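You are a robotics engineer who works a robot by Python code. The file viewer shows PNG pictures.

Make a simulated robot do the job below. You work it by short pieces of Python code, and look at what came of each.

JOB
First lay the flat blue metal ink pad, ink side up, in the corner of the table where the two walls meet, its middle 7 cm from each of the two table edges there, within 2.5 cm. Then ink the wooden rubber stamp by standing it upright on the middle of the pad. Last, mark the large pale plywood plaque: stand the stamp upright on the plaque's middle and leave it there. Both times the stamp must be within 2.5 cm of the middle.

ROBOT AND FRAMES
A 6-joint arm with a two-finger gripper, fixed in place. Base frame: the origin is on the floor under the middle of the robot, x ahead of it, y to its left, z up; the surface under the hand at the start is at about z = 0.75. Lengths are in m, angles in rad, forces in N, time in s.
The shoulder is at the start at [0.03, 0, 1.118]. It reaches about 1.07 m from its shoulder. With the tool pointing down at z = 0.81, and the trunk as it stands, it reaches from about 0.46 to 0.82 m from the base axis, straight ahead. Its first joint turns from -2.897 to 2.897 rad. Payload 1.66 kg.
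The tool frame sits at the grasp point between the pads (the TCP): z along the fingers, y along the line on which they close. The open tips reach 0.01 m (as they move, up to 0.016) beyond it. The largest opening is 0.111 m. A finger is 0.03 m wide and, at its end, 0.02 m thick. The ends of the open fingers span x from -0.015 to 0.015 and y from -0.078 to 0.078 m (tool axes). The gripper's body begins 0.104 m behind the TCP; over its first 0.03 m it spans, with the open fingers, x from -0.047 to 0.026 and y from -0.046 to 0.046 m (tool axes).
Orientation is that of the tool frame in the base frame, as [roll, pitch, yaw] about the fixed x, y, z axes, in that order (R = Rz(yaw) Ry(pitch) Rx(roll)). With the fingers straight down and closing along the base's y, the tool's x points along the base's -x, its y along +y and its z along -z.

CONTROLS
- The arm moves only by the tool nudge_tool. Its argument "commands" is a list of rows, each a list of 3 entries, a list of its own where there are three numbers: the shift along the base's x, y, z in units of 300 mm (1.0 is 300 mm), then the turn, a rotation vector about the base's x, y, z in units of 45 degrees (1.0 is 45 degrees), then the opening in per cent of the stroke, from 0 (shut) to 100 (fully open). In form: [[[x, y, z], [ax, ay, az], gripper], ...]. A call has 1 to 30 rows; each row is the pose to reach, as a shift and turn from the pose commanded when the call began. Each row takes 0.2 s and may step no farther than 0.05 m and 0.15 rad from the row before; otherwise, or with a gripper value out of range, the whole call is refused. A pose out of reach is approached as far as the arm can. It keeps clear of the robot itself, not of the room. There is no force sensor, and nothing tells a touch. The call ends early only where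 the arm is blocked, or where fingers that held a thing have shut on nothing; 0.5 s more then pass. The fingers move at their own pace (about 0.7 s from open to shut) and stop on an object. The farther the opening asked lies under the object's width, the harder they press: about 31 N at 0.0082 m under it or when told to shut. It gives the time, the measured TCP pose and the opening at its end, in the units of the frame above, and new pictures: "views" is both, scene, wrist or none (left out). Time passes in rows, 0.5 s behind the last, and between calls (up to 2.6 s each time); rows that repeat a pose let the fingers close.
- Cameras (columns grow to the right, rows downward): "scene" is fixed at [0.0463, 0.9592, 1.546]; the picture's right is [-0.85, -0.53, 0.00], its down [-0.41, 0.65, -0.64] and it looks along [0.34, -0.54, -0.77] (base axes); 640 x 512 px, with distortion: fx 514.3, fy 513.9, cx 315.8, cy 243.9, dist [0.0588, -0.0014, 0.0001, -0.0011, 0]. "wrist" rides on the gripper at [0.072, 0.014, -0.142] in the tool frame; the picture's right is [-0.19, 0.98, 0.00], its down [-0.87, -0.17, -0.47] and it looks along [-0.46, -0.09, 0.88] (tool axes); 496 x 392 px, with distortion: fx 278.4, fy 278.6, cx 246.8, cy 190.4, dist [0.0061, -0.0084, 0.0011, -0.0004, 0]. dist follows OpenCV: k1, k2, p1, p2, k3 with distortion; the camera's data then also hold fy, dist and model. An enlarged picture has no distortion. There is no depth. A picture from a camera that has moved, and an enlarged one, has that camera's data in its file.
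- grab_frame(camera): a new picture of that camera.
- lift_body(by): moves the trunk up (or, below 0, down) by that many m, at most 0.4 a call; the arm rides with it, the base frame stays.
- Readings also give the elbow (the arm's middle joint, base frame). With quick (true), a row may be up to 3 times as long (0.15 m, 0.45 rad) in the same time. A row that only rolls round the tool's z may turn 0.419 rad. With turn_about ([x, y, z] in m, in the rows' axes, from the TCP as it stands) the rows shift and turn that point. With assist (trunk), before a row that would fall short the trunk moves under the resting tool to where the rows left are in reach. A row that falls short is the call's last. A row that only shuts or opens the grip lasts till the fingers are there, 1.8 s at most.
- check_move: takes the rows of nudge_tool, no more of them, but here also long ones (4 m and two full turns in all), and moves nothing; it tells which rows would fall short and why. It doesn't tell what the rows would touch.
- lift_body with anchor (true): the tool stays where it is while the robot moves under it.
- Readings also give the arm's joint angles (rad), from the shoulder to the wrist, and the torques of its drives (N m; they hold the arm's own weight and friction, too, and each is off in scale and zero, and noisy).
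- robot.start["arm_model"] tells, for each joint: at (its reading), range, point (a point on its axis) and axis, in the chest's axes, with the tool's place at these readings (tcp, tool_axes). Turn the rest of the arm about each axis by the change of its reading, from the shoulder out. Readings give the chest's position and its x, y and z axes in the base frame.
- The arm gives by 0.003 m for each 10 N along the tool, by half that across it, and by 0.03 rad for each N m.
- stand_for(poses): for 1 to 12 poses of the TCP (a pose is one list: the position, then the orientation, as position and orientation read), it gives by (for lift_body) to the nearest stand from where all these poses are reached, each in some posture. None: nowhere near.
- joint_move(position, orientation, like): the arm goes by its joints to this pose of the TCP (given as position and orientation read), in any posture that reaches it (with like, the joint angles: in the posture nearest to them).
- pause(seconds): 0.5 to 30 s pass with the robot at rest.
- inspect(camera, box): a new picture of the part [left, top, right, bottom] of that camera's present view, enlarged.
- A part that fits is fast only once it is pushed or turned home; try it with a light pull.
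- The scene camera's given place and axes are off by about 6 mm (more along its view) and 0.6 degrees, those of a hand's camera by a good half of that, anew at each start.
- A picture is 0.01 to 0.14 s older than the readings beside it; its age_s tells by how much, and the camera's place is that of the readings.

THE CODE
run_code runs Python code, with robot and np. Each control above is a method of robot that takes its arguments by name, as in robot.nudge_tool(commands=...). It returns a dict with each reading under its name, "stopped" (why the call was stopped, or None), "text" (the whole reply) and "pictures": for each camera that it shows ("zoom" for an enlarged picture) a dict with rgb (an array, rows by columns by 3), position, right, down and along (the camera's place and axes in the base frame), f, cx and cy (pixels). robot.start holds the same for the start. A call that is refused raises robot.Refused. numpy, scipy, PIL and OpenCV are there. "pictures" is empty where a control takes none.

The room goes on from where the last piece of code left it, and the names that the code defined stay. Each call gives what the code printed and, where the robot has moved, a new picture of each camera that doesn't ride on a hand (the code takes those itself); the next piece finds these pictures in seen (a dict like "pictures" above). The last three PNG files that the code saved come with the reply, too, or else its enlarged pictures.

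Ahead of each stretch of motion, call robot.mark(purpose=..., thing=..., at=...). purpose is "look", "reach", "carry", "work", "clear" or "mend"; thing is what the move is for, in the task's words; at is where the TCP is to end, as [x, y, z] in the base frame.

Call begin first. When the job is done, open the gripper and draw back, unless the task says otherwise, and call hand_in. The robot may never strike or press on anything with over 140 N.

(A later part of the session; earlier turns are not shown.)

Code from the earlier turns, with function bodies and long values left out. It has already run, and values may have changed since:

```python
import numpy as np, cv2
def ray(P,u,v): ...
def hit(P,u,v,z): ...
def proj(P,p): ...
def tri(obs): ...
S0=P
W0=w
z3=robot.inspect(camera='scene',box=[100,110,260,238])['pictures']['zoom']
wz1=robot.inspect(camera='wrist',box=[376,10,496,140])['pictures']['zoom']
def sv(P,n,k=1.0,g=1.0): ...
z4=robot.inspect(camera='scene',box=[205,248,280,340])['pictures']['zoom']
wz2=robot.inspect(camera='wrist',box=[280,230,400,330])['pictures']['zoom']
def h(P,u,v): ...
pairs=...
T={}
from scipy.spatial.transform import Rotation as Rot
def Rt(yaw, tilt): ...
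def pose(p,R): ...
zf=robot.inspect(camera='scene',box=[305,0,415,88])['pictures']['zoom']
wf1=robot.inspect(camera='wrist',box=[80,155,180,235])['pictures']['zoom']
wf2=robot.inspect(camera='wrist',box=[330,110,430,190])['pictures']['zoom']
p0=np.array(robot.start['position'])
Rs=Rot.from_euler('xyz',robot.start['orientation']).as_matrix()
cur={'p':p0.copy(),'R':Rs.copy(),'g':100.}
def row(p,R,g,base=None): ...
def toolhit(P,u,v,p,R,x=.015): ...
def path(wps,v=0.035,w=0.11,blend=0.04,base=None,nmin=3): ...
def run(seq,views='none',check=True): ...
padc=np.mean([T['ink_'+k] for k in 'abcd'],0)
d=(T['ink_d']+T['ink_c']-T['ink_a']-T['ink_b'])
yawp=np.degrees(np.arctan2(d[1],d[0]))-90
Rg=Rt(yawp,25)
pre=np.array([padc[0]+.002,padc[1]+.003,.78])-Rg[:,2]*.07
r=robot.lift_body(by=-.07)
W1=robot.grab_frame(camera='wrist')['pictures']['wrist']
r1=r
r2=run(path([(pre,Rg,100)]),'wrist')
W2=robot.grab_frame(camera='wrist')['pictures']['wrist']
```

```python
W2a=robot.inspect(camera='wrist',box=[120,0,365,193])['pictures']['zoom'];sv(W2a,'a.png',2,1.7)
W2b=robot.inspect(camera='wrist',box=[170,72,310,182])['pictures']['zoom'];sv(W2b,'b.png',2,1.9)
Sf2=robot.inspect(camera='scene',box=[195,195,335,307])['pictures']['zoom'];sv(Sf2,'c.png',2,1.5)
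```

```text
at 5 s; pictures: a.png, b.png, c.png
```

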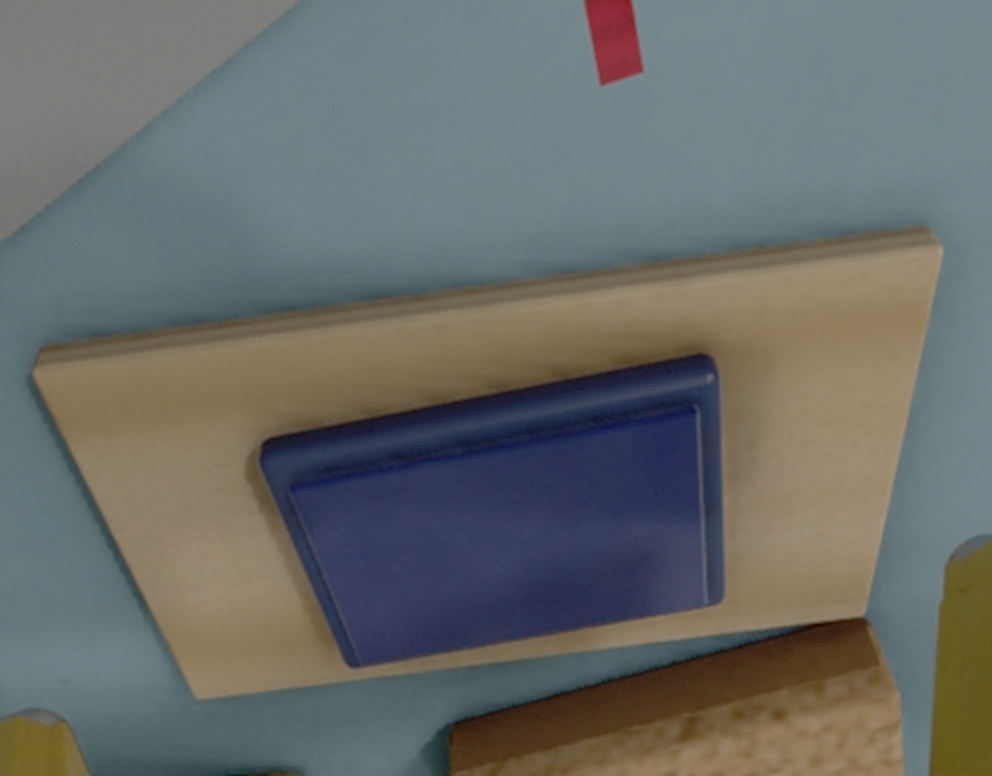

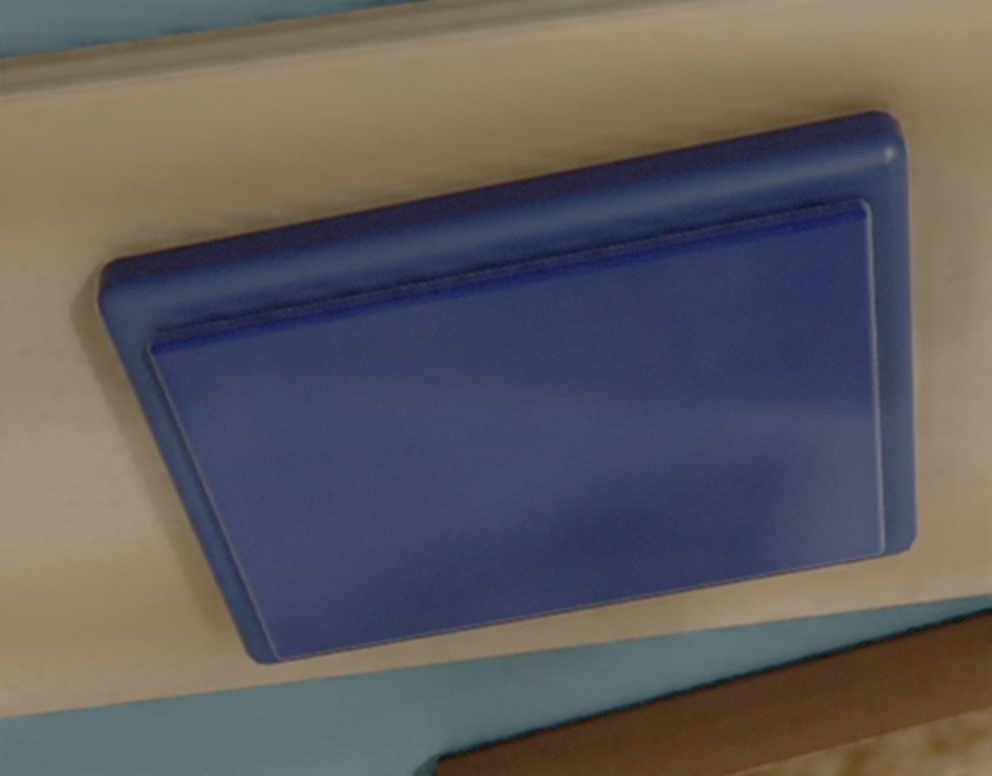

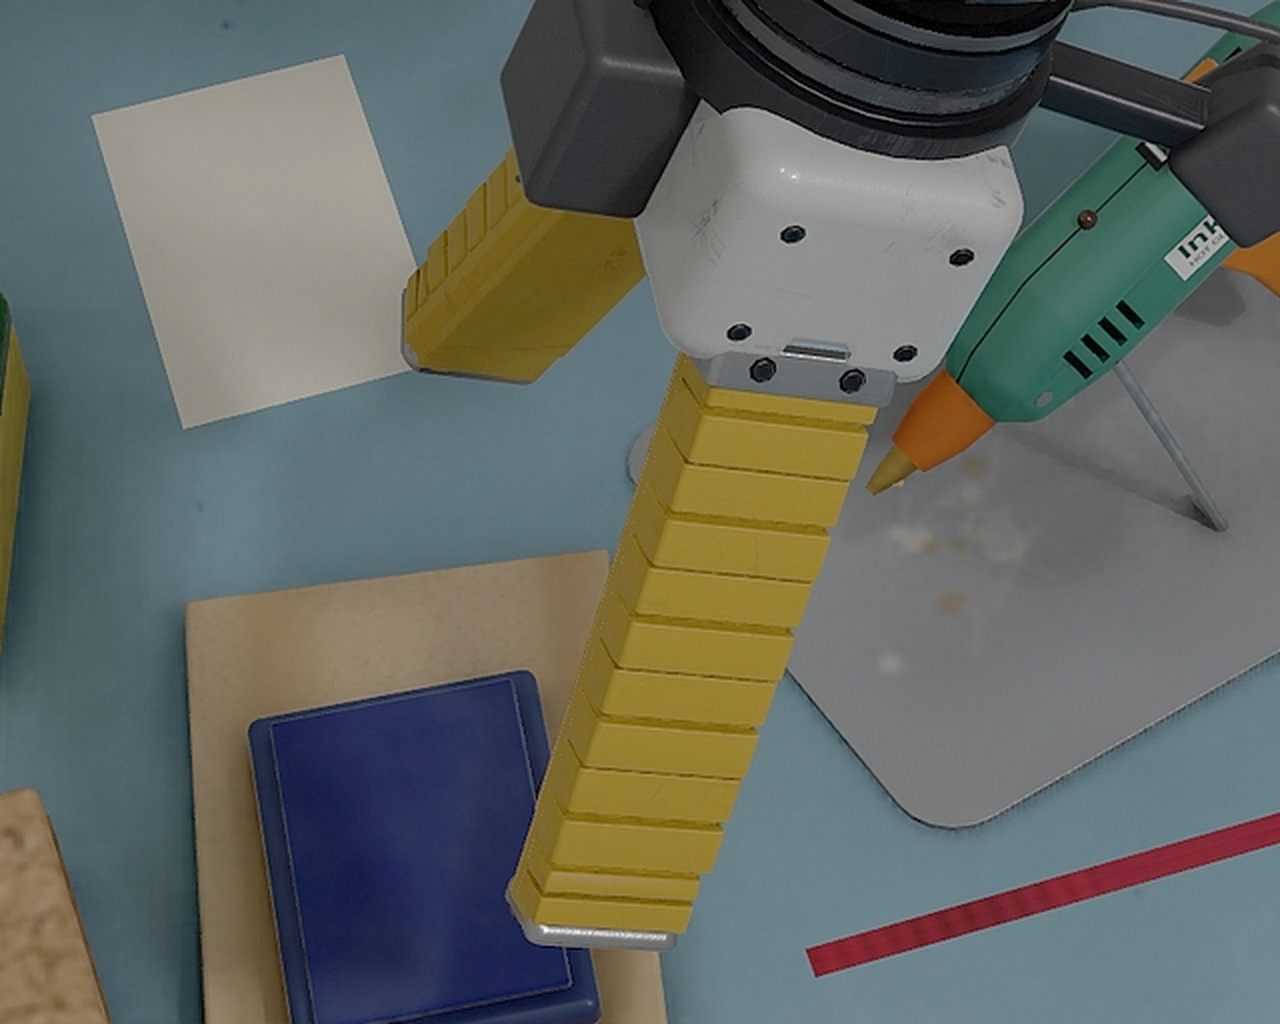

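```python
from scipy.optimize import least_squares
def tp(r): return (np.array(r['position']),Rot.from_euler('xyz',r['orientation']).as_matrix())
poses={0:tp(robot.start),1:tp(r1),2:tp(r2)}
OB=[] # name, cam('s'/'w'), pose idx, P,u,v, sigma(px of that picture)
def ob(n,c,i,o,s=1.): OB.append((n,c,i,o[0],o[1],o[2],s))
for k,o in pairs.items():
    ob(k,'s',0,o[0],1 if o[0][0] is not S0 else .6);ob(k,'w',0,o[1],1 if o[1][0] is not W0 else .6)
for k,uv in dict(ink_a=(278,659),ink_b=(151,349),ink_c=(869,208),ink_d=(884,553)).items(): ob(k,'w',2,h(W2b,*uv),1.5)
for k,uv in dict(pl_a=(197,699),pl_b=(33,373),pl_c=(943,249),pl_d=(866,614),red1=(601,86),red2=(644,72)).items(): ob(k,'w',2,h(W2a,*uv),1)
ob('pl_d','s',0,h(z4,376,945),1.5)
for k,uv in dict(paper=(344,54),paper2=(92,116),paper3=(184,429)).items(): ob(k,'s',2,h(Sf2,*uv))
ob('paper4','s',0,(z3,572,497))
for k,uv in dict(paper2=(59,394),paper3=(227,349),paper4=(133,258)).items(): ob(k,'w',2,h(W2,*uv),.6)
for k,uv in dict(c2=(24,316),paper3=(845,347),pl_a=(910,299),pl_b=(840,227),red1=(940,66),red2=(946,57)).items(): ob(k,'w',1,h(W1,*uv),.7)
ob('nozzle','s',2,h(Sf2,869,491),1.5);ob('nozzle','w',2,h(W2,188,37),1);ob('nozzle','w',0,h(wz1,291,394),1.5)
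FO=[('o',1,1,'w',0,h(wf2,630,236)),('o',1,-1,'w',0,h(wf1,208,312)),('i',1,-1,'w',0,h(wf1,545,242)),('i',1,1,'w',0,h(wf2,252,288)),
('o',1,1,'s',0,h(zf,492,838)),('o',-1,1,'s',0,h(zf,303,778)),('i',1,-1,'s',0,h(zf,940,421)),('i',-1,-1,'s',0,h(zf,790,376)),
('o',1,1,'s',2,h(Sf2,690,930)),('o',-1,1,'s',2,h(Sf2,538,921)),('i',1,-1,'s',2,h(Sf2,533,380)),('i',-1,-1,'s',2,h(Sf2,420,366))]
def plane(n):
    if n.startswith('ink_'): return 2
    if n.startswith('pl_'): return 1
    if n.startswith(('red','paper','corner','c2','t_')): return 0
def corr(P,c,i,x,idx):
    Q=dict(P);A=np.array([P['right'],P['down'],P['along']]).T;o=np.array(P['position'])
    if c=='s': o=o+x[0:3];A=Rot.from_rotvec(x[3:6]).as_matrix()@A
    else:
        o=o+A@x[6:9];A=A@Rot.from_rotvec(x[9:12]).as_matrix()
        if i in idx:
            e=x[idx[i]:idx[i]+6];D=Rot.from_rotvec(e[3:]).as_matrix();p=poses[i][0]
            o=p+e[:3]+D@(o-p);A=D@A
    Q.update(position=o,right=A[:,0],down=A[:,1],along=A[:,2]);return Q
def BA(verbose=True):
    global X,IDX,PT
    names=sorted({o[0] for o in OB});idx={};n=21
    for i in poses: idx[i]=n;n+=6
    x0=np.zeros(n);x0[12:15]=[.755,.762,.775];x0[15:21]=[.014,.08,.002,.012,.063,.007]
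    for k in names:
        idx[k]=len(x0);x0=np.r_[x0,tri([o[3:6] for o in OB if o[0]==k])[0]]
    def res(x):
        r=[]
        for k,c,i,P,u,v,s in OB: r+=list((proj(corr(P,c,i,x,idx),x[idx[k]:idx[k]+3])-[u,v])/s)
        for t,sx,sy,c,i,(P,u,v) in FO:
            q=(x[15:18] if t=='o' else x[18:21])*[sx,sy,1];e=x[idx[i]:idx[i]+6]
            q=poses[i][0]+e[:3]+Rot.from_rotvec(e[3:]).as_matrix()@poses[i][1]@q
            r+=list((proj(corr(P,c,i,x,idx),q)-[u,v])/2.5)
        for k in names:
            if plane(k) is not None: r.append((x[idx[k]+2]-x[12+plane(k)])/.0003)
        r+=list(x[0:3]/.006)+list(x[3:6]/.008)+list(x[6:9]/.003)+list(x[9:12]/.005)
        for i in poses: r+=list(x[idx[i]:idx[i]+3]/.0005)+list(x[idx[i]+3:idx[i]+6]/.0015)
        return np.array(r)
    s=least_squares(res,x0,x_scale=.001,loss='soft_l1',f_scale=2);X=s.x;IDX=idx
    sd=np.sqrt(np.diag(np.linalg.inv(s.jac.T@s.jac)))
    PT={k:X[idx[k]:idx[k]+3] for k in names}
    print('cost',s.cost,len(s.fun)-len(X),'scene',X[:6],'wrist',X[6:12],'\nplanes',X[12:15],sd[12:15],'finger',X[15:21],sd[15:21])
    if verbose:
        for k in names: print(k,PT[k])
    for j,o in enumerate(OB+FO):
        if np.abs(s.fun[2*j:2*j+2]).max()>2: print('big',o[:3],s.fun[2*j:2*j+2])
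BA()
def C(P,c,i=None): return corr(P,c,i,X,IDX)
```

```text
cost 21.334377395993872 82 scene [ 0.0005  0.0078  0.0019  0.0039  0.004  -0.0058] wrist [0.0003 0.0013 0.0057 0.0019 0.0029 0.0018] 
planes [0.7493 0.7573 0.7697] [0.0025 0.0024 0.0024] finger [ 0.0146  0.0778 -0.0012  0.0124  0.0612  0.0059] [0.0003 0.0004 0.0024 0.0004 0.0004 0.0025]
c2 [ 0.4153 -0.1248  0.7493]
corner [0.9293 0.3865 0.7492]
ink_a [0.4863 0.5746 0.7696]
ink_b [0.451  0.54   0.7698]
ink_c [0.3977 0.5935 0.7696]
ink_d [0.4328 0.6285 0.7698]
nozzle [0.4097 0.4679 0.7824]
paper [0.6032 0.4016 0.7493]
paper2 [0.6413 0.4484 0.7493]
paper3 [0.5638 0.5113 0.7493]
paper4 [0.5259 0.4647 0.7492]
pl_a [0.5281 0.5532 0.7573]
pl_b [0.4607 0.4945 0.7572]
pl_c [0.356  0.6152 0.7573]
pl_d [0.4234 0.674  0.7574]
red1 [0.3708 0.5526 0.7493]
red2 [0.3656 0.5569 0.7492]
at 5 s; pictures: none, as the robot has not moved
```

```python
padc=np.mean([PT['ink_'+k] for k in 'abcd'],0);plc=np.mean([PT['pl_'+k] for k in 'abcd'],0)
d=(PT['ink_d']+PT['ink_c']-PT['ink_a']-PT['ink_b']);yawp=np.degrees(np.arctan2(d[1],d[0]))-90
print(padc,plc,yawp)
Rg=Rt(yawp,25);u=np.array([np.cos(np.radians(yawp)),np.sin(np.radians(yawp)),0])
G=np.array([padc[0],padc[1],.778])+u*.003
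robot.mark(purpose='reach',thing='blue metal ink pad',at=G.tolist())
seq=path([(G,Rg,100)],v=.025)
seq+=[(G,Rg,100),(G,Rg,60)]
r3=run(seq)
W3=robot.grab_frame(camera='wrist')['pictures']['wrist'];sv(W3,'a.png',2,1.6)
Sf3=robot.inspect(camera='scene',box=[185,230,315,340])['pictures']['zoom'];sv(Sf3,'c.png',2,1.5)
```

```text
[0.4419 0.5842 0.7697] [0.442  0.5842 0.7573] 44.84068557089617
8 rows; stopped None pos [0.4443, 0.5847, 0.7789] err [ 0.0002 -0.0016  0.0009] rot err [-0.0006 -0.0015  0.0003] width 0.0762 
 q [-0.986, 0.916, 0.0, 2.468, -0.098, 1.143, 0.223] tau [0.65, -26.59, -0.68, -8.88, -0.22, -0.15, -0.31] chest [-0.0006, 0.0001, 1.0474]
at 7 s; pictures: scene, a.png, c.png
```

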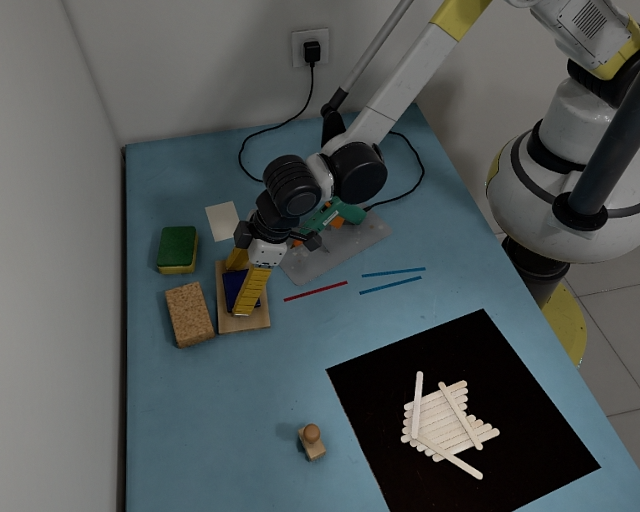

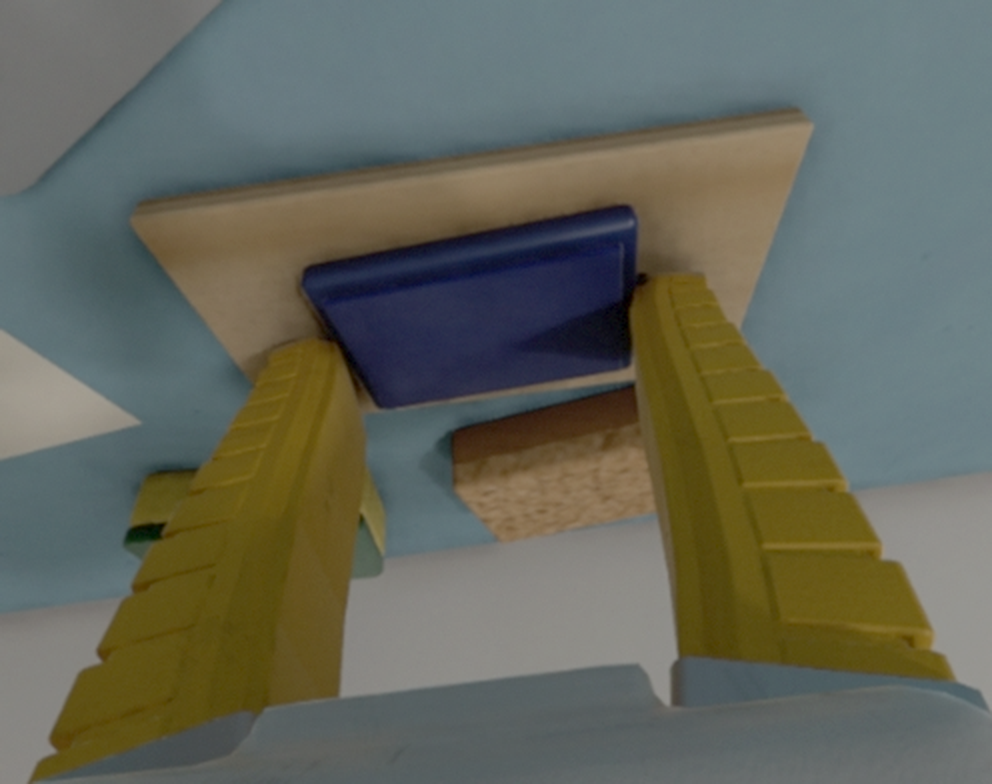

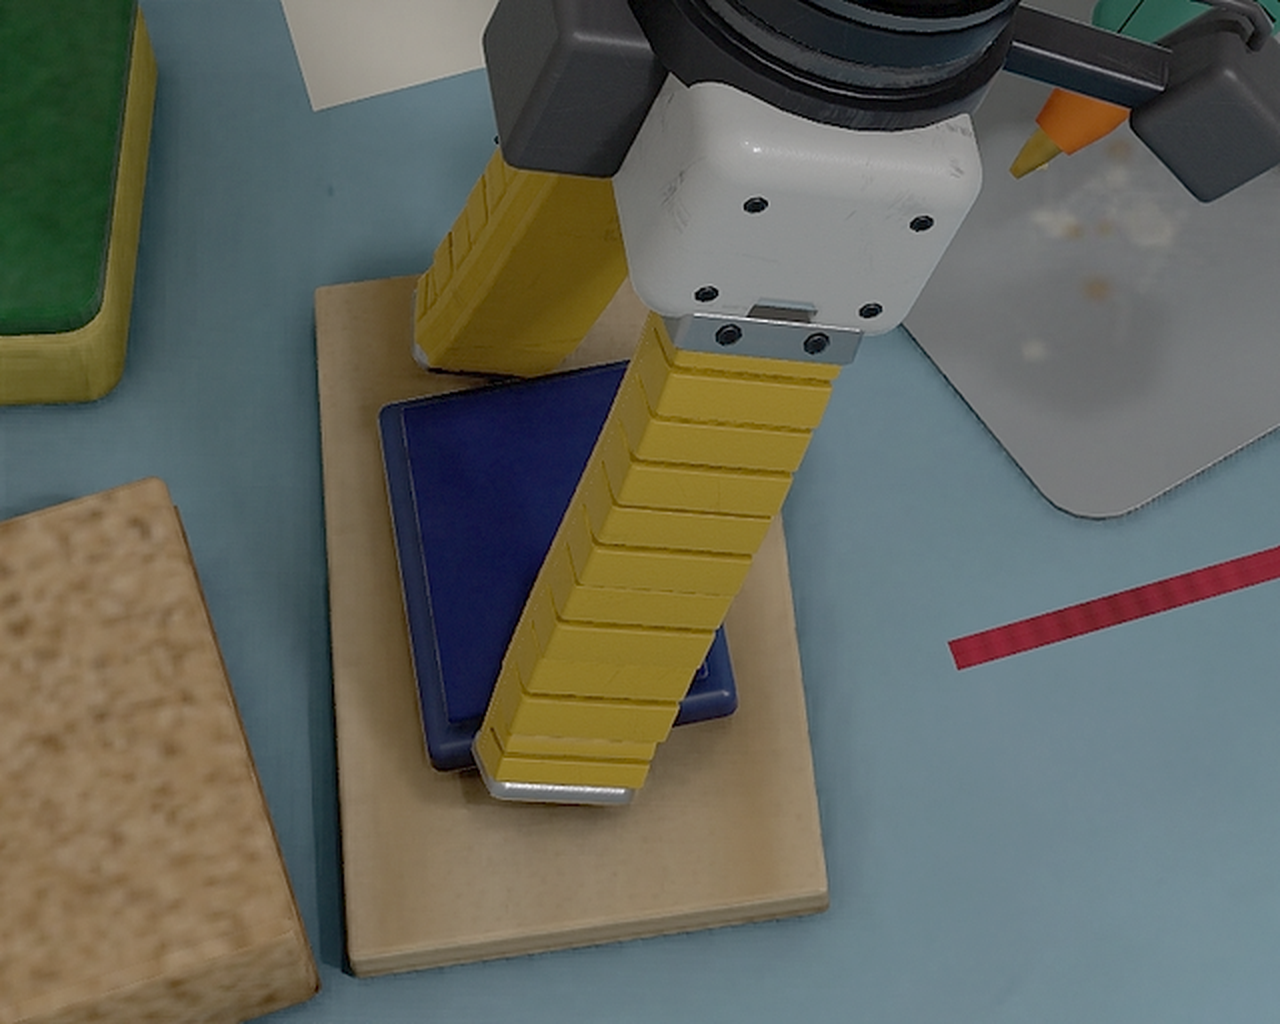

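```python
W3b=robot.inspect(camera='wrist',box=[140,80,335,234])['pictures']['zoom'];sv(W3b,'b.png',2,1.9)
poses[3]=tp(r3)
for k in ['ink_a','ink_b','ink_c','ink_d']: print(k,proj(C(W3b,'w'),PT[k])*2+.5)
for k in ['pl_b','pl_c','paper3']: print(k,proj(C(W3,'w'),PT[k])*2+.5)
e1=PT['c2']-PT['corner'];e1[2]=0;e1/=np.linalg.norm(e1);e2=np.array([e1[1],-e1[0],0])
tgt=PT['corner']+.07*(e1+e2);print(e1,e2,tgt)
robot.mark(purpose='carry',thing='blue metal ink pad',at=[float(tgt[0])+.003,float(tgt[1])+.001,.771])
r4=run(path([(G+[.004,-.002,.055],Rg,60)],v=.025))
W4b=robot.inspect(camera='wrist',box=[140,80,335,234])['pictures']['zoom'];sv(W4b,'a.png',2,1.9)
```

```text
ink_a [276.1394 627.3049]
ink_b [119.3498 358.6046]
ink_c [876.4062 213.8568]
ink_d [871.2764 528.1732]
pl_b [128.7835 220.2567]
pl_c [814.264  123.8297]
paper3 [142.0239 423.2223]
[-0.709  -0.7053  0.    ] [-0.7053  0.709   0.    ] [0.8303 0.3868 0.7492]
6 rows; stopped None pos [0.4481, 0.5831, 0.8323] err [ 0.     -0.0012 -0.0007] rot err [ 0.0001 -0.0009  0.0007] width 0.0757 
 q [-0.979, 0.81, 0.0, 2.363, -0.093, 1.143, 0.216] tau [0.27, -26.81, -0.89, -9.92, -0.45, -0.49, -0.25] chest [-0.0005, 0.0003, 1.0474]
at 9 s; pictures: scene, b.png, a.png
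```

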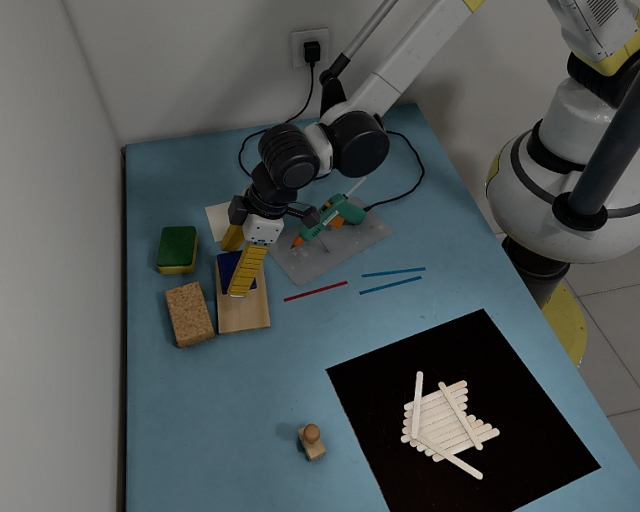

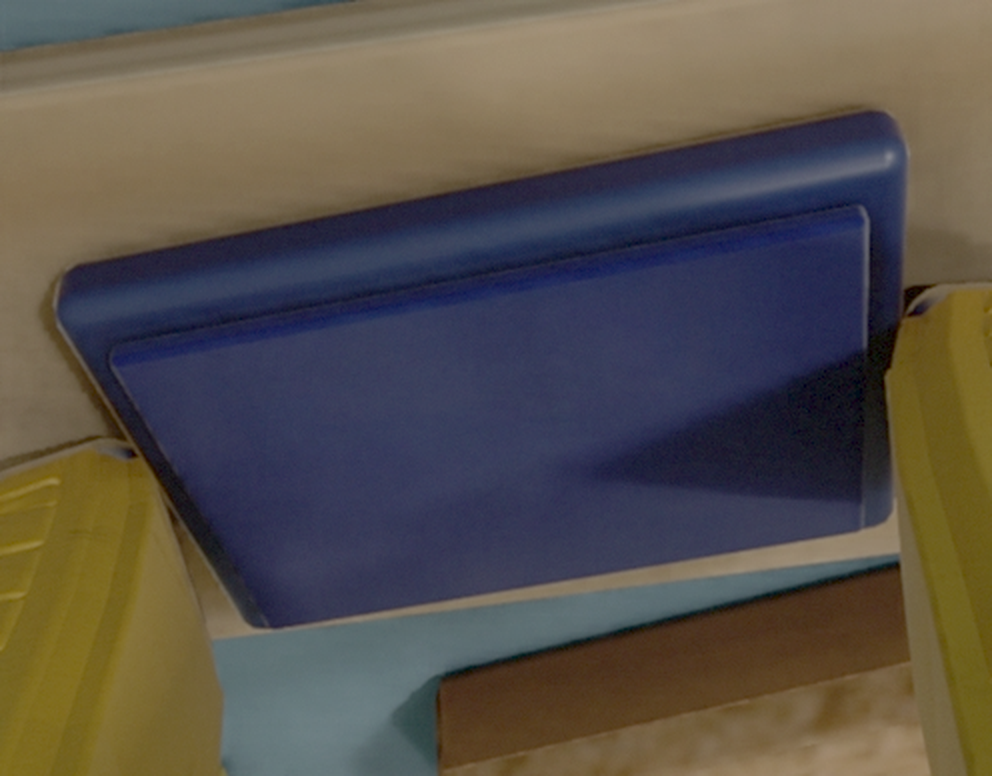

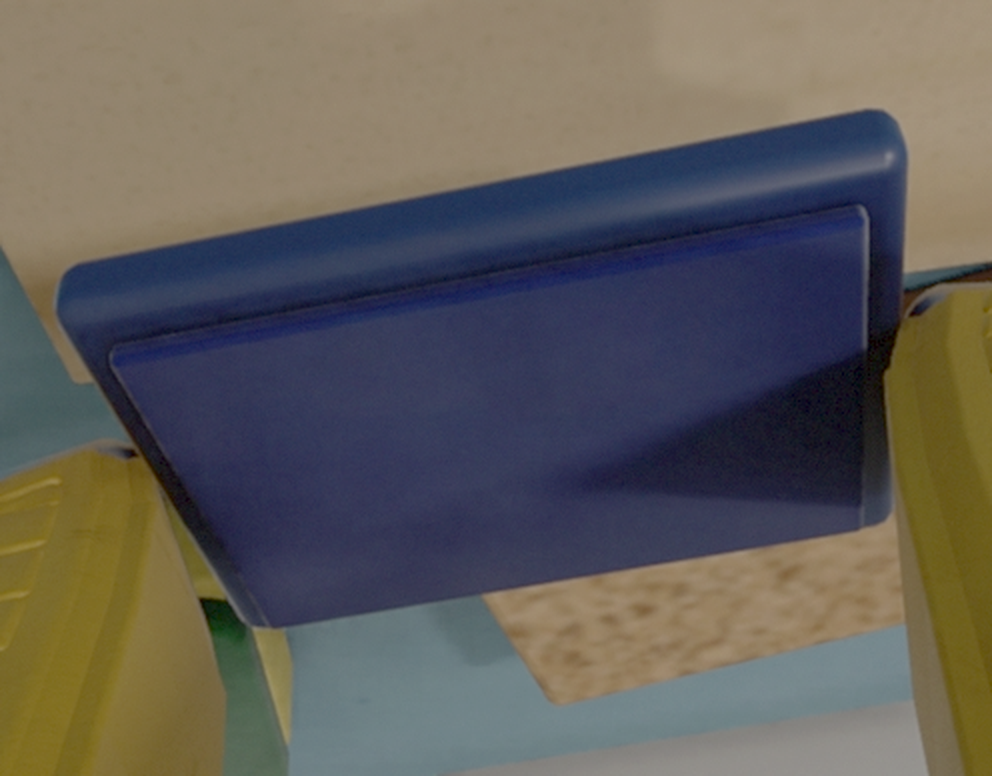

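```python
def line2(P,u,v):
    o,d=ray(P,u,v);n=np.array([-d[1],d[0]]);n/=np.linalg.norm(n);return n,n@o[:2]
ls=[line2(C(z3,'s'),23,0),line2(C(z3,'s'),62,105),line2(*h(C(S0,'s'),122,2)),line2(*h(C(wz2,'w',0),490,572)),line2(*h(C(wz2,'w',0),519,650))]
A=np.array([l[0] for l in ls]);b=np.array([l[1] for l in ls]);wc=np.linalg.lstsq(A,b,rcond=None)[0]
print(wc,A@wc-b,'gaps',-(wc-PT['corner'][:2])@e1[:2],-(wc-PT['corner'][:2])@e2[:2])
# socket plate corners
for a,b_ in [((586,135),(354,558)),((582,63),(333,646))]:
    p,r=tri([h(C(S0,'s'),*a),h(C(W0,'w',0),*b_)]);print(p,r,-(p-PT['corner'])@e2)
for uv in [(0,548),(500,475),(990,398)]:
    p=hit(*h(C(W2,'w',2),*uv),X[12]);print(p,(p-PT['corner'])@e1)
for uv in [(107,510)]:
    p=hit(C(z3,'s'),*uv,X[12]);print(p,(p-PT['corner'])@e1)
print('cord',hit(C(z3,'s'),552,190,.752),hit(C(z3,'s'),570,125,.752))
zc=robot.inspect(camera='scene',box=[85,100,185,180])['pictures']['zoom'];sv(zc,'a.png',2,1.5)
```

```text
[0.9533 0.3898] [ 0.0006  0.0004 -0.001   0.0002 -0.0002] gaps 0.019336408972077255 0.014608546983264767
[0.6497 0.0863 0.8856] [np.float64(0.0002622986476210019), np.float64(0.00026229864762119105)] 0.015665507271953264
[0.647  0.0916 0.9729] [np.float64(0.001577289903720701), np.float64(0.0015772899037207824)] 0.00994145025751099
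[0.8816 0.4289 0.7493] 0.003920909468330925
[0.6099 0.7105 0.7493] -0.0020319756956979616
[0.372  0.9444 0.7493] 0.0016216245398576396
[0.7207 0.5949 0.7493] 0.0008947805314177042
cord [0.6737 0.2853 0.752 ] [0.6996 0.2332 0.752 ]
at 9 s; pictures: a.png
```

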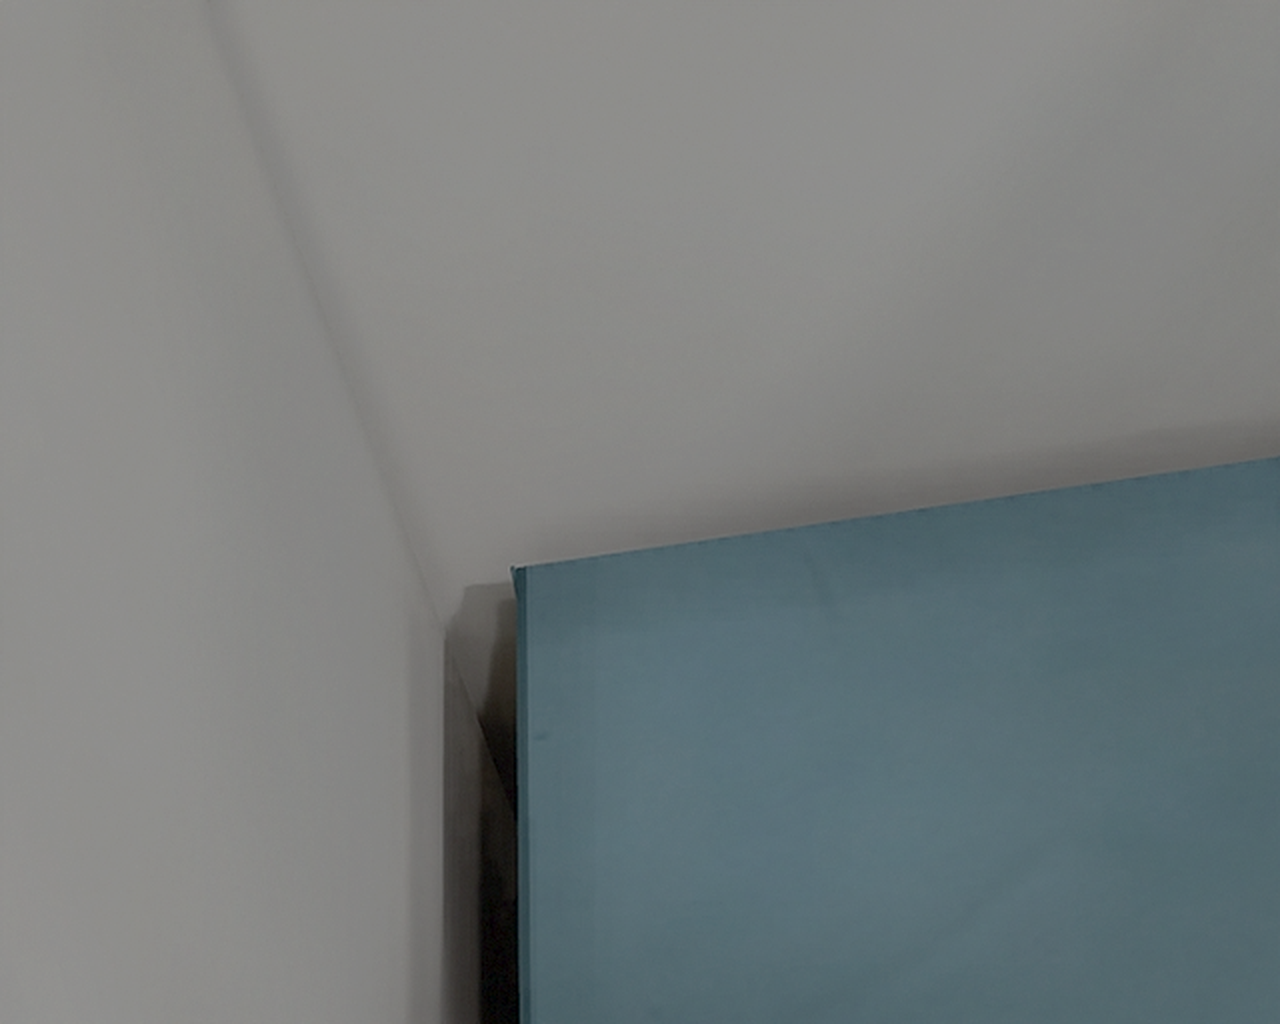

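```python
Rc=Rt(12,25)
off=Rg.T@(np.array([padc[0],padc[1],0])-np.array([G[0],G[1],0]))
Pl=np.array([tgt[0],tgt[1],.7708])-Rc@off
print(Pl)
robot.mark(purpose='carry',thing='blue metal ink pad',at=Pl.tolist())
seq=path([([.58,.505,.86],Rt(33,25),60),([Pl[0]-.004,Pl[1],.83],Rc,60),(Pl+[0,0,.003],Rc,60)],v=.035,blend=.05)+[(Pl,Rc,60)]
r5=run(seq)
W5=robot.grab_frame(camera='wrist')['pictures']['wrist'];sv(W5,'a.png',2,1.6)
W5b=robot.inspect(camera='wrist',box=[140,80,335,234])['pictures']['zoom'];sv(W5b,'b.png',2,1.9)
Sf5=robot.inspect(camera='scene',box=[105,105,225,201])['pictures']['zoom'];sv(Sf5,'c.png',2,1.5)
```

```text
[0.8332 0.3874 0.7708]
18 rows; stopped None pos [0.8336, 0.3863, 0.769] err [ 0.0004 -0.0011 -0.0018] rot err [-0.0008 -0.0029  0.0045] width 0.0757 
 q [-0.482, 1.37, 0.0, 1.943, -0.127, 1.148, 0.295] tau [0.86, -35.38, -0.8, -12.42, -0.41, -0.24, -0.31] chest [-0.0003, 0.0003, 1.0474]
at 13 s; pictures: scene, a.png, b.png, c.png
```

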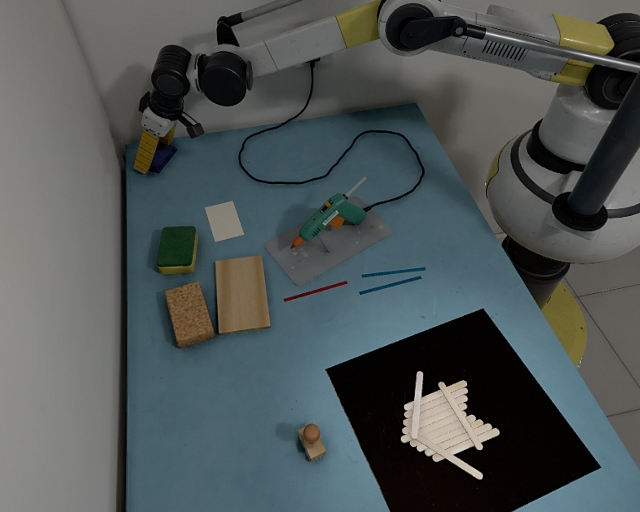

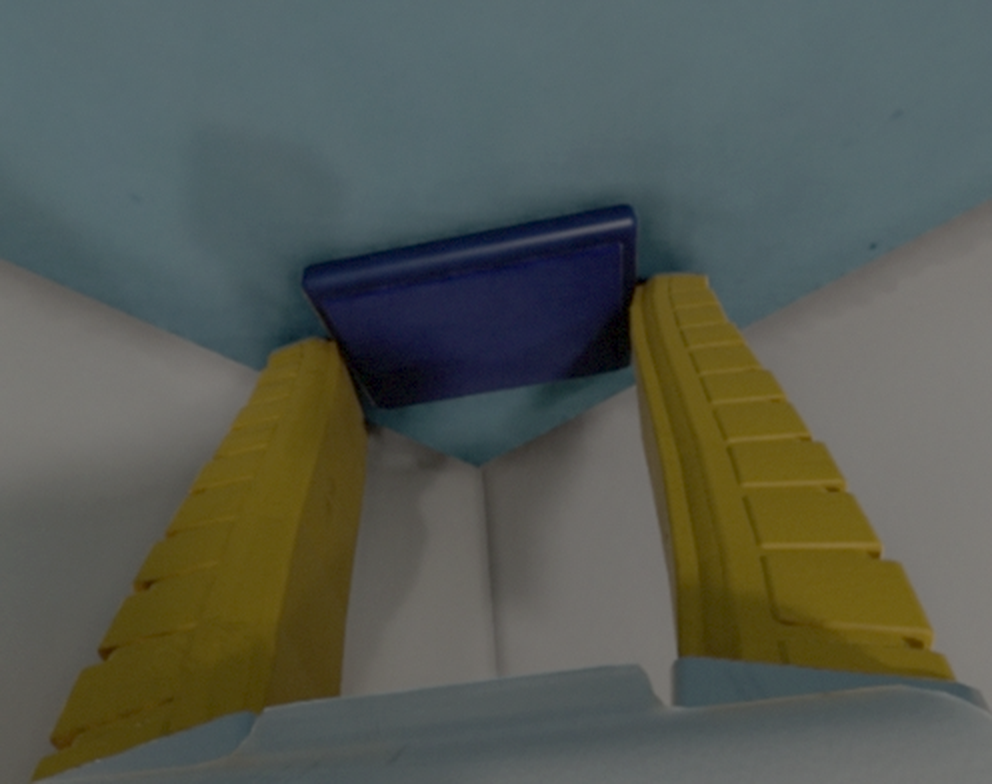

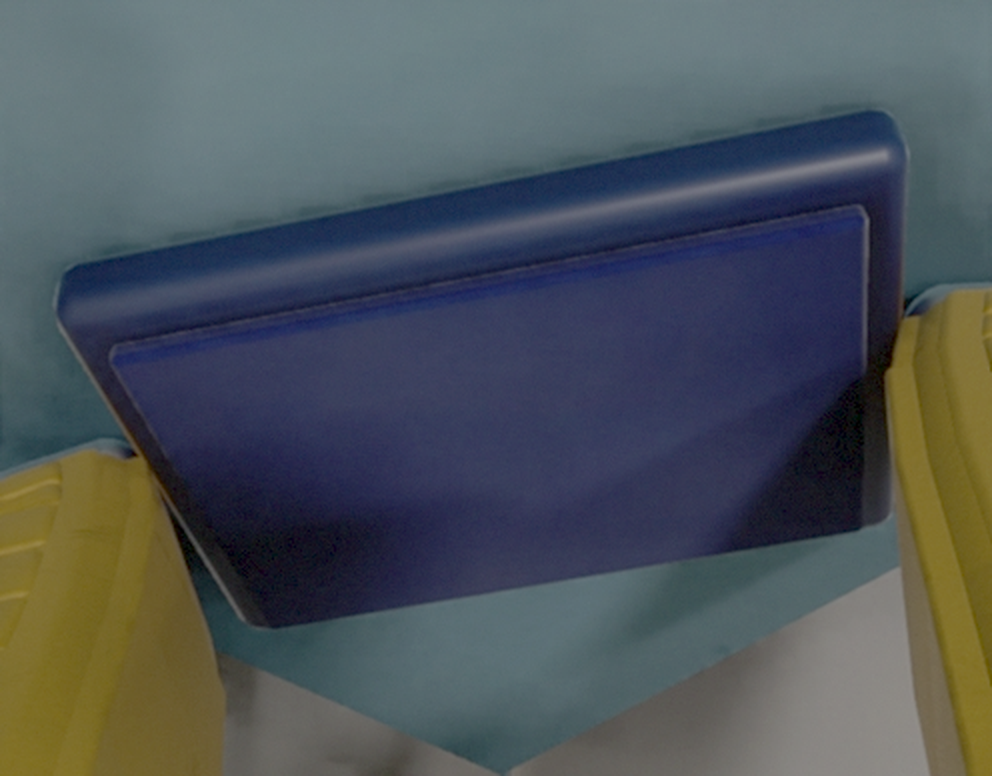

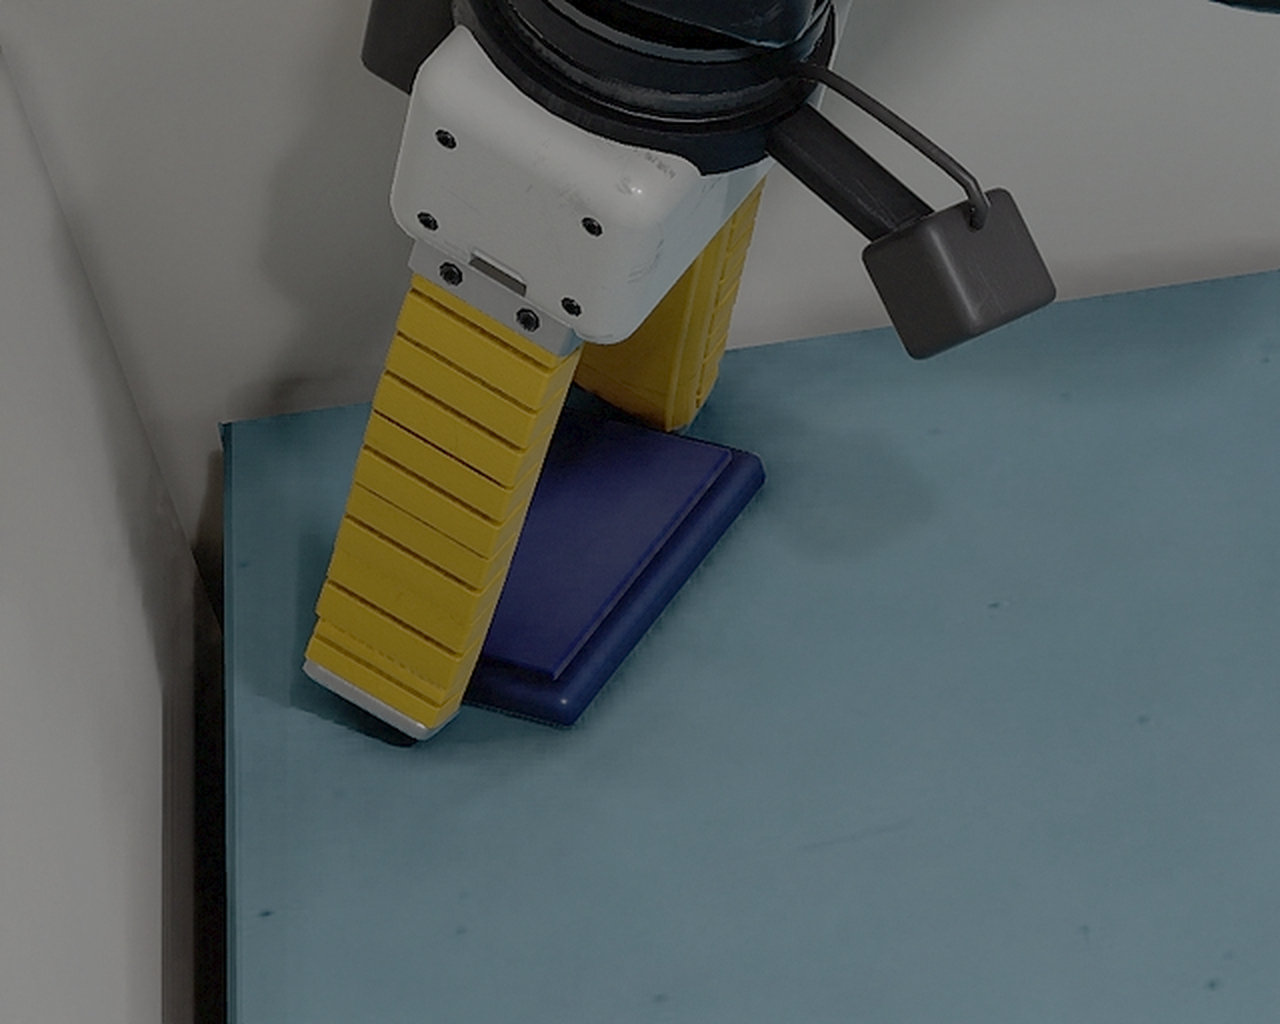

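```python
cs=C(Sf5,'s');cw=C(W5b,'w');cw0=C(W5,'w')
for n,o in dict(b=[h(cs,731,449),h(cw,111,358)],c=[h(cs,555,674),h(cw,868,213)],corner=[h(cs,219,424),h(cw,503,775)],speck=[h(cs,265,913),h(cw0,874,245)],sp2=[h(cs,463,930),h(cw0,897,114)],sp3=[h(cs,934,430),h(cw0,136,199)]).items(): print(n,*tri(o))
q=np.mean([hit(*h(cw,*uv),.7605) for uv in [(111,358),(868,213),(863,527),(271,627)]],0)
print(q,(q-PT['corner'])@e1,(q-PT['corner'])@e2)
zs=robot.inspect(camera='scene',box=[275,410,350,470])['pictures']['zoom'];sv(zs,'a.png',2,1.4)
```

```text
b [0.8135 0.3449 0.7635] [np.float64(0.00010951384709003552), np.float64(0.00010951384708981979)]
c [0.7982 0.4178 0.7621] [np.float64(0.0003968133771111706), np.float64(0.00039681337711132934)]
corner [0.9302 0.3867 0.749 ] [np.float64(0.00018971647906773222), np.float64(0.0001897164790677751)]
speck [0.8099 0.4947 0.7506] [np.float64(0.00011950032922418753), np.float64(0.00011950032922396746)]
sp2 [0.7725 0.4771 0.7505] [np.float64(0.0004012200992871932), np.float64(0.00040122009928708695)]
sp3 [0.792  0.3067 0.7508] [np.float64(0.00027102257734826186), np.float64(0.00027102257734858625)]
[0.8329 0.3867 0.7605] 0.06819790313759355 0.06807312859934467
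at 13 s; pictures: a.png
```

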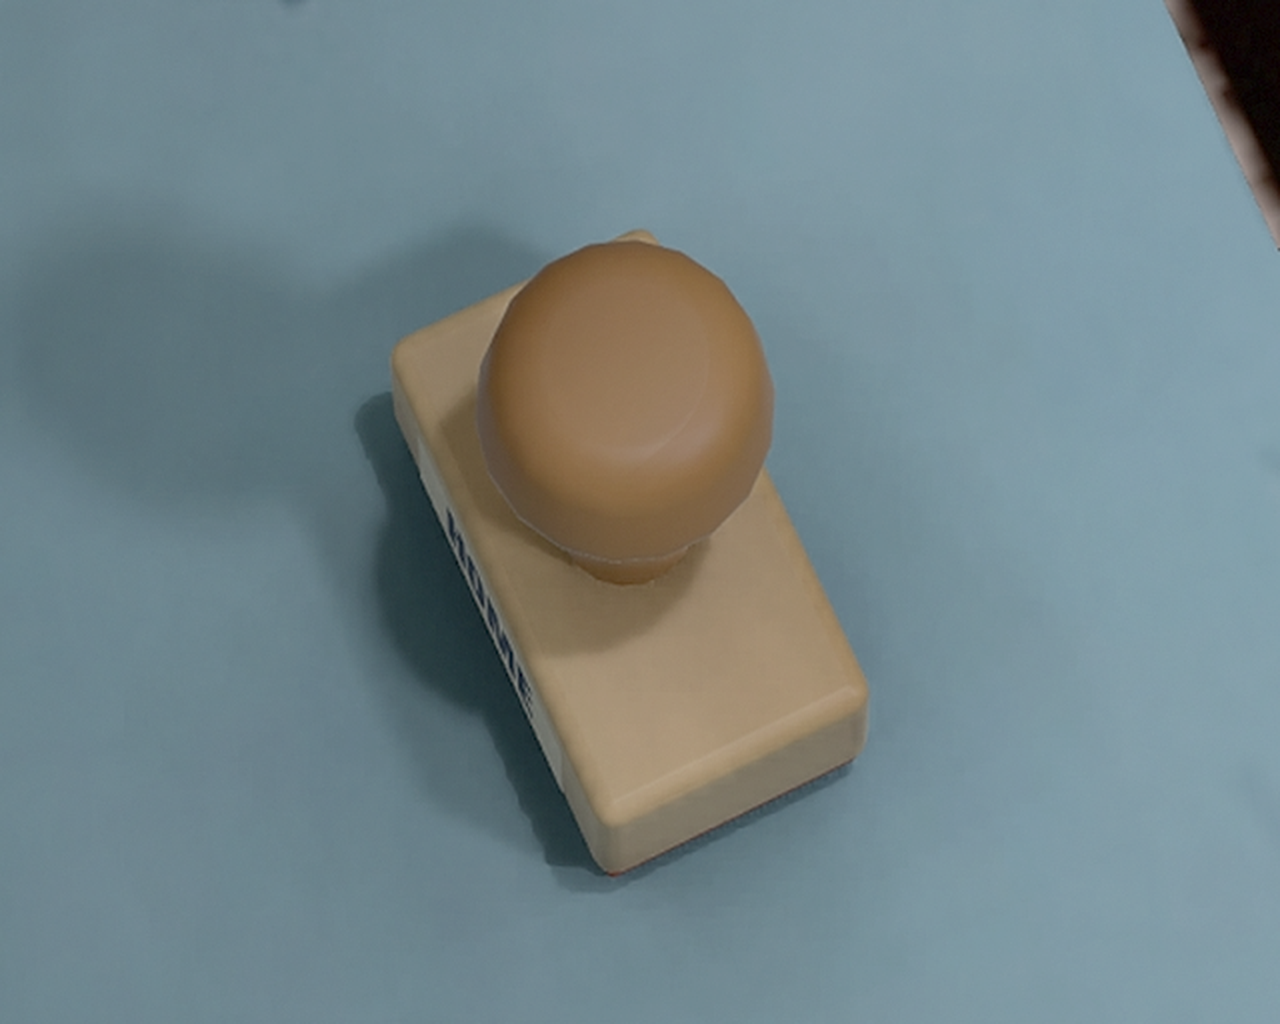

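```python
cz=C(zs,'s')
print([hit(*h(cz,*uv),.75) for uv in [(612,877),(855,762)]])
for z in(.766,.77,.774):
    q=np.array([hit(*h(cz,*uv),z) for uv in [(608,815),(869,695),(645,224),(389,344)]]);d=q[0]+q[1]-q[2]-q[3]
    print(z,q[:2],q.mean(0),np.linalg.norm(q[0]-q[1]),np.linalg.norm(q[1]-q[2]),np.degrees(np.arctan2(d[1],d[0]))-90)
for z in(.79,.795,.8,.805,.81,.815,.82):
    print(z,hit(*h(cz,626,400),z),hit(*h(cz,625,362),z),np.linalg.norm(hit(*h(cz,478,400),z)-hit(*h(cz,774,400),z)))
```

```text
[array([0.1765, 0.7681, 0.75  ]), array([0.1635, 0.7488, 0.75  ])]
0.766 [[0.1769 0.768  0.766 ]
 [0.163  0.7477 0.766 ]] [0.1889 0.7457 0.766 ] 0.024554266656803606 0.04526634844154903 57.33693154001
0.77 [[0.1762 0.769  0.77  ]
 [0.1624 0.7488 0.77  ]] [0.1882 0.7468 0.77  ] 0.024428654364950602 0.04503477932767419 57.33693154001
0.774 [[0.1756 0.77   0.774 ]
 [0.1618 0.7499 0.774 ]] [0.1874 0.748  0.774 ] 0.02430304207309754 0.04480321021379939 57.336931540010056
0.79 [0.1897 0.7443 0.79  ] [0.1915 0.7416 0.79  ] 0.025240778531396713
0.795 [0.1888 0.7457 0.795 ] [0.1905 0.7431 0.795 ] 0.025074262089345815
0.8 [0.1878 0.7472 0.8   ] [0.1896 0.7445 0.8   ] 0.02490774564729503
0.805 [0.1869 0.7487 0.805 ] [0.1886 0.746  0.805 ] 0.024741229205244207
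0.81 [0.1859 0.7501 0.81  ] [0.1877 0.7475 0.81  ] 0.02457471276319339
0.815 [0.185  0.7516 0.815 ] [0.1867 0.749  0.815 ] 0.024408196321142522
0.82 [0.184  0.7531 0.82  ] [0.1857 0.7505 0.82  ] 0.024241679879091645
at 13 s; pictures: none, as the robot has not moved
```

```python
K=np.array([.1887,.746,.797]);Rk=Rt(62,25)
up=Pl+[-.022,-.002,.06]
robot.mark(purpose='clear',thing='blue metal ink pad',at=up.tolist())
r6=run([(Pl,Rc,86)]+path([(up,Rc,86)],base={'p':Pl,'R':Rc,'g':86},v=.035))
robot.mark(purpose='reach',thing='wooden rubber stamp',at=K.tolist())
prek=K-Rk[:,2]*.06
r7=run(path([([.74,.42,.875],Rt(17,25),80),([.26,.67,.885],Rt(56,25),58),(prek,Rk,55)],v=.045,blend=.05))
W7=robot.grab_frame(camera='wrist')['pictures']['wrist'];sv(W7,'a.png',2,1.3)
W7b=robot.inspect(camera='wrist',box=[175,60,315,170])['pictures']['zoom'];sv(W7b,'b.png',2,1.4)
Sf7=robot.inspect(camera='scene',box=[105,115,212,201])['pictures']['zoom'];sv(Sf7,'c.png',2,1.6)
```

```text
6 rows; stopped None pos [0.8124, 0.3855, 0.831] err [0.0012 0.0001 0.0002] rot err [-0.0008 -0.0029  0.0045] width 0.0955 
 q [-0.492, 1.194, 0.0, 1.951, -0.133, 1.148, 0.307] tau [0.52, -33.38, -0.84, -12.84, -0.38, -0.27, -0.31] chest [-0.0004, 0.0003, 1.0474]
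20 rows; stopped None pos [0.1764, 0.7228, 0.8506] err [-0.0004 -0.0008 -0.0008] rot err [-0.0018 -0.0048  0.0041] width 0.0629 
 q [-1.419, 0.824, 0.0, 2.278, -0.159, 1.162, 0.365] tau [1.16, -28.01, -0.77, -10.58, -0.39, -0.43, -0.34] chest [-0.0005, 0.0002, 1.0474]
at 19 s; pictures: scene, a.png, b.png, c.png
```

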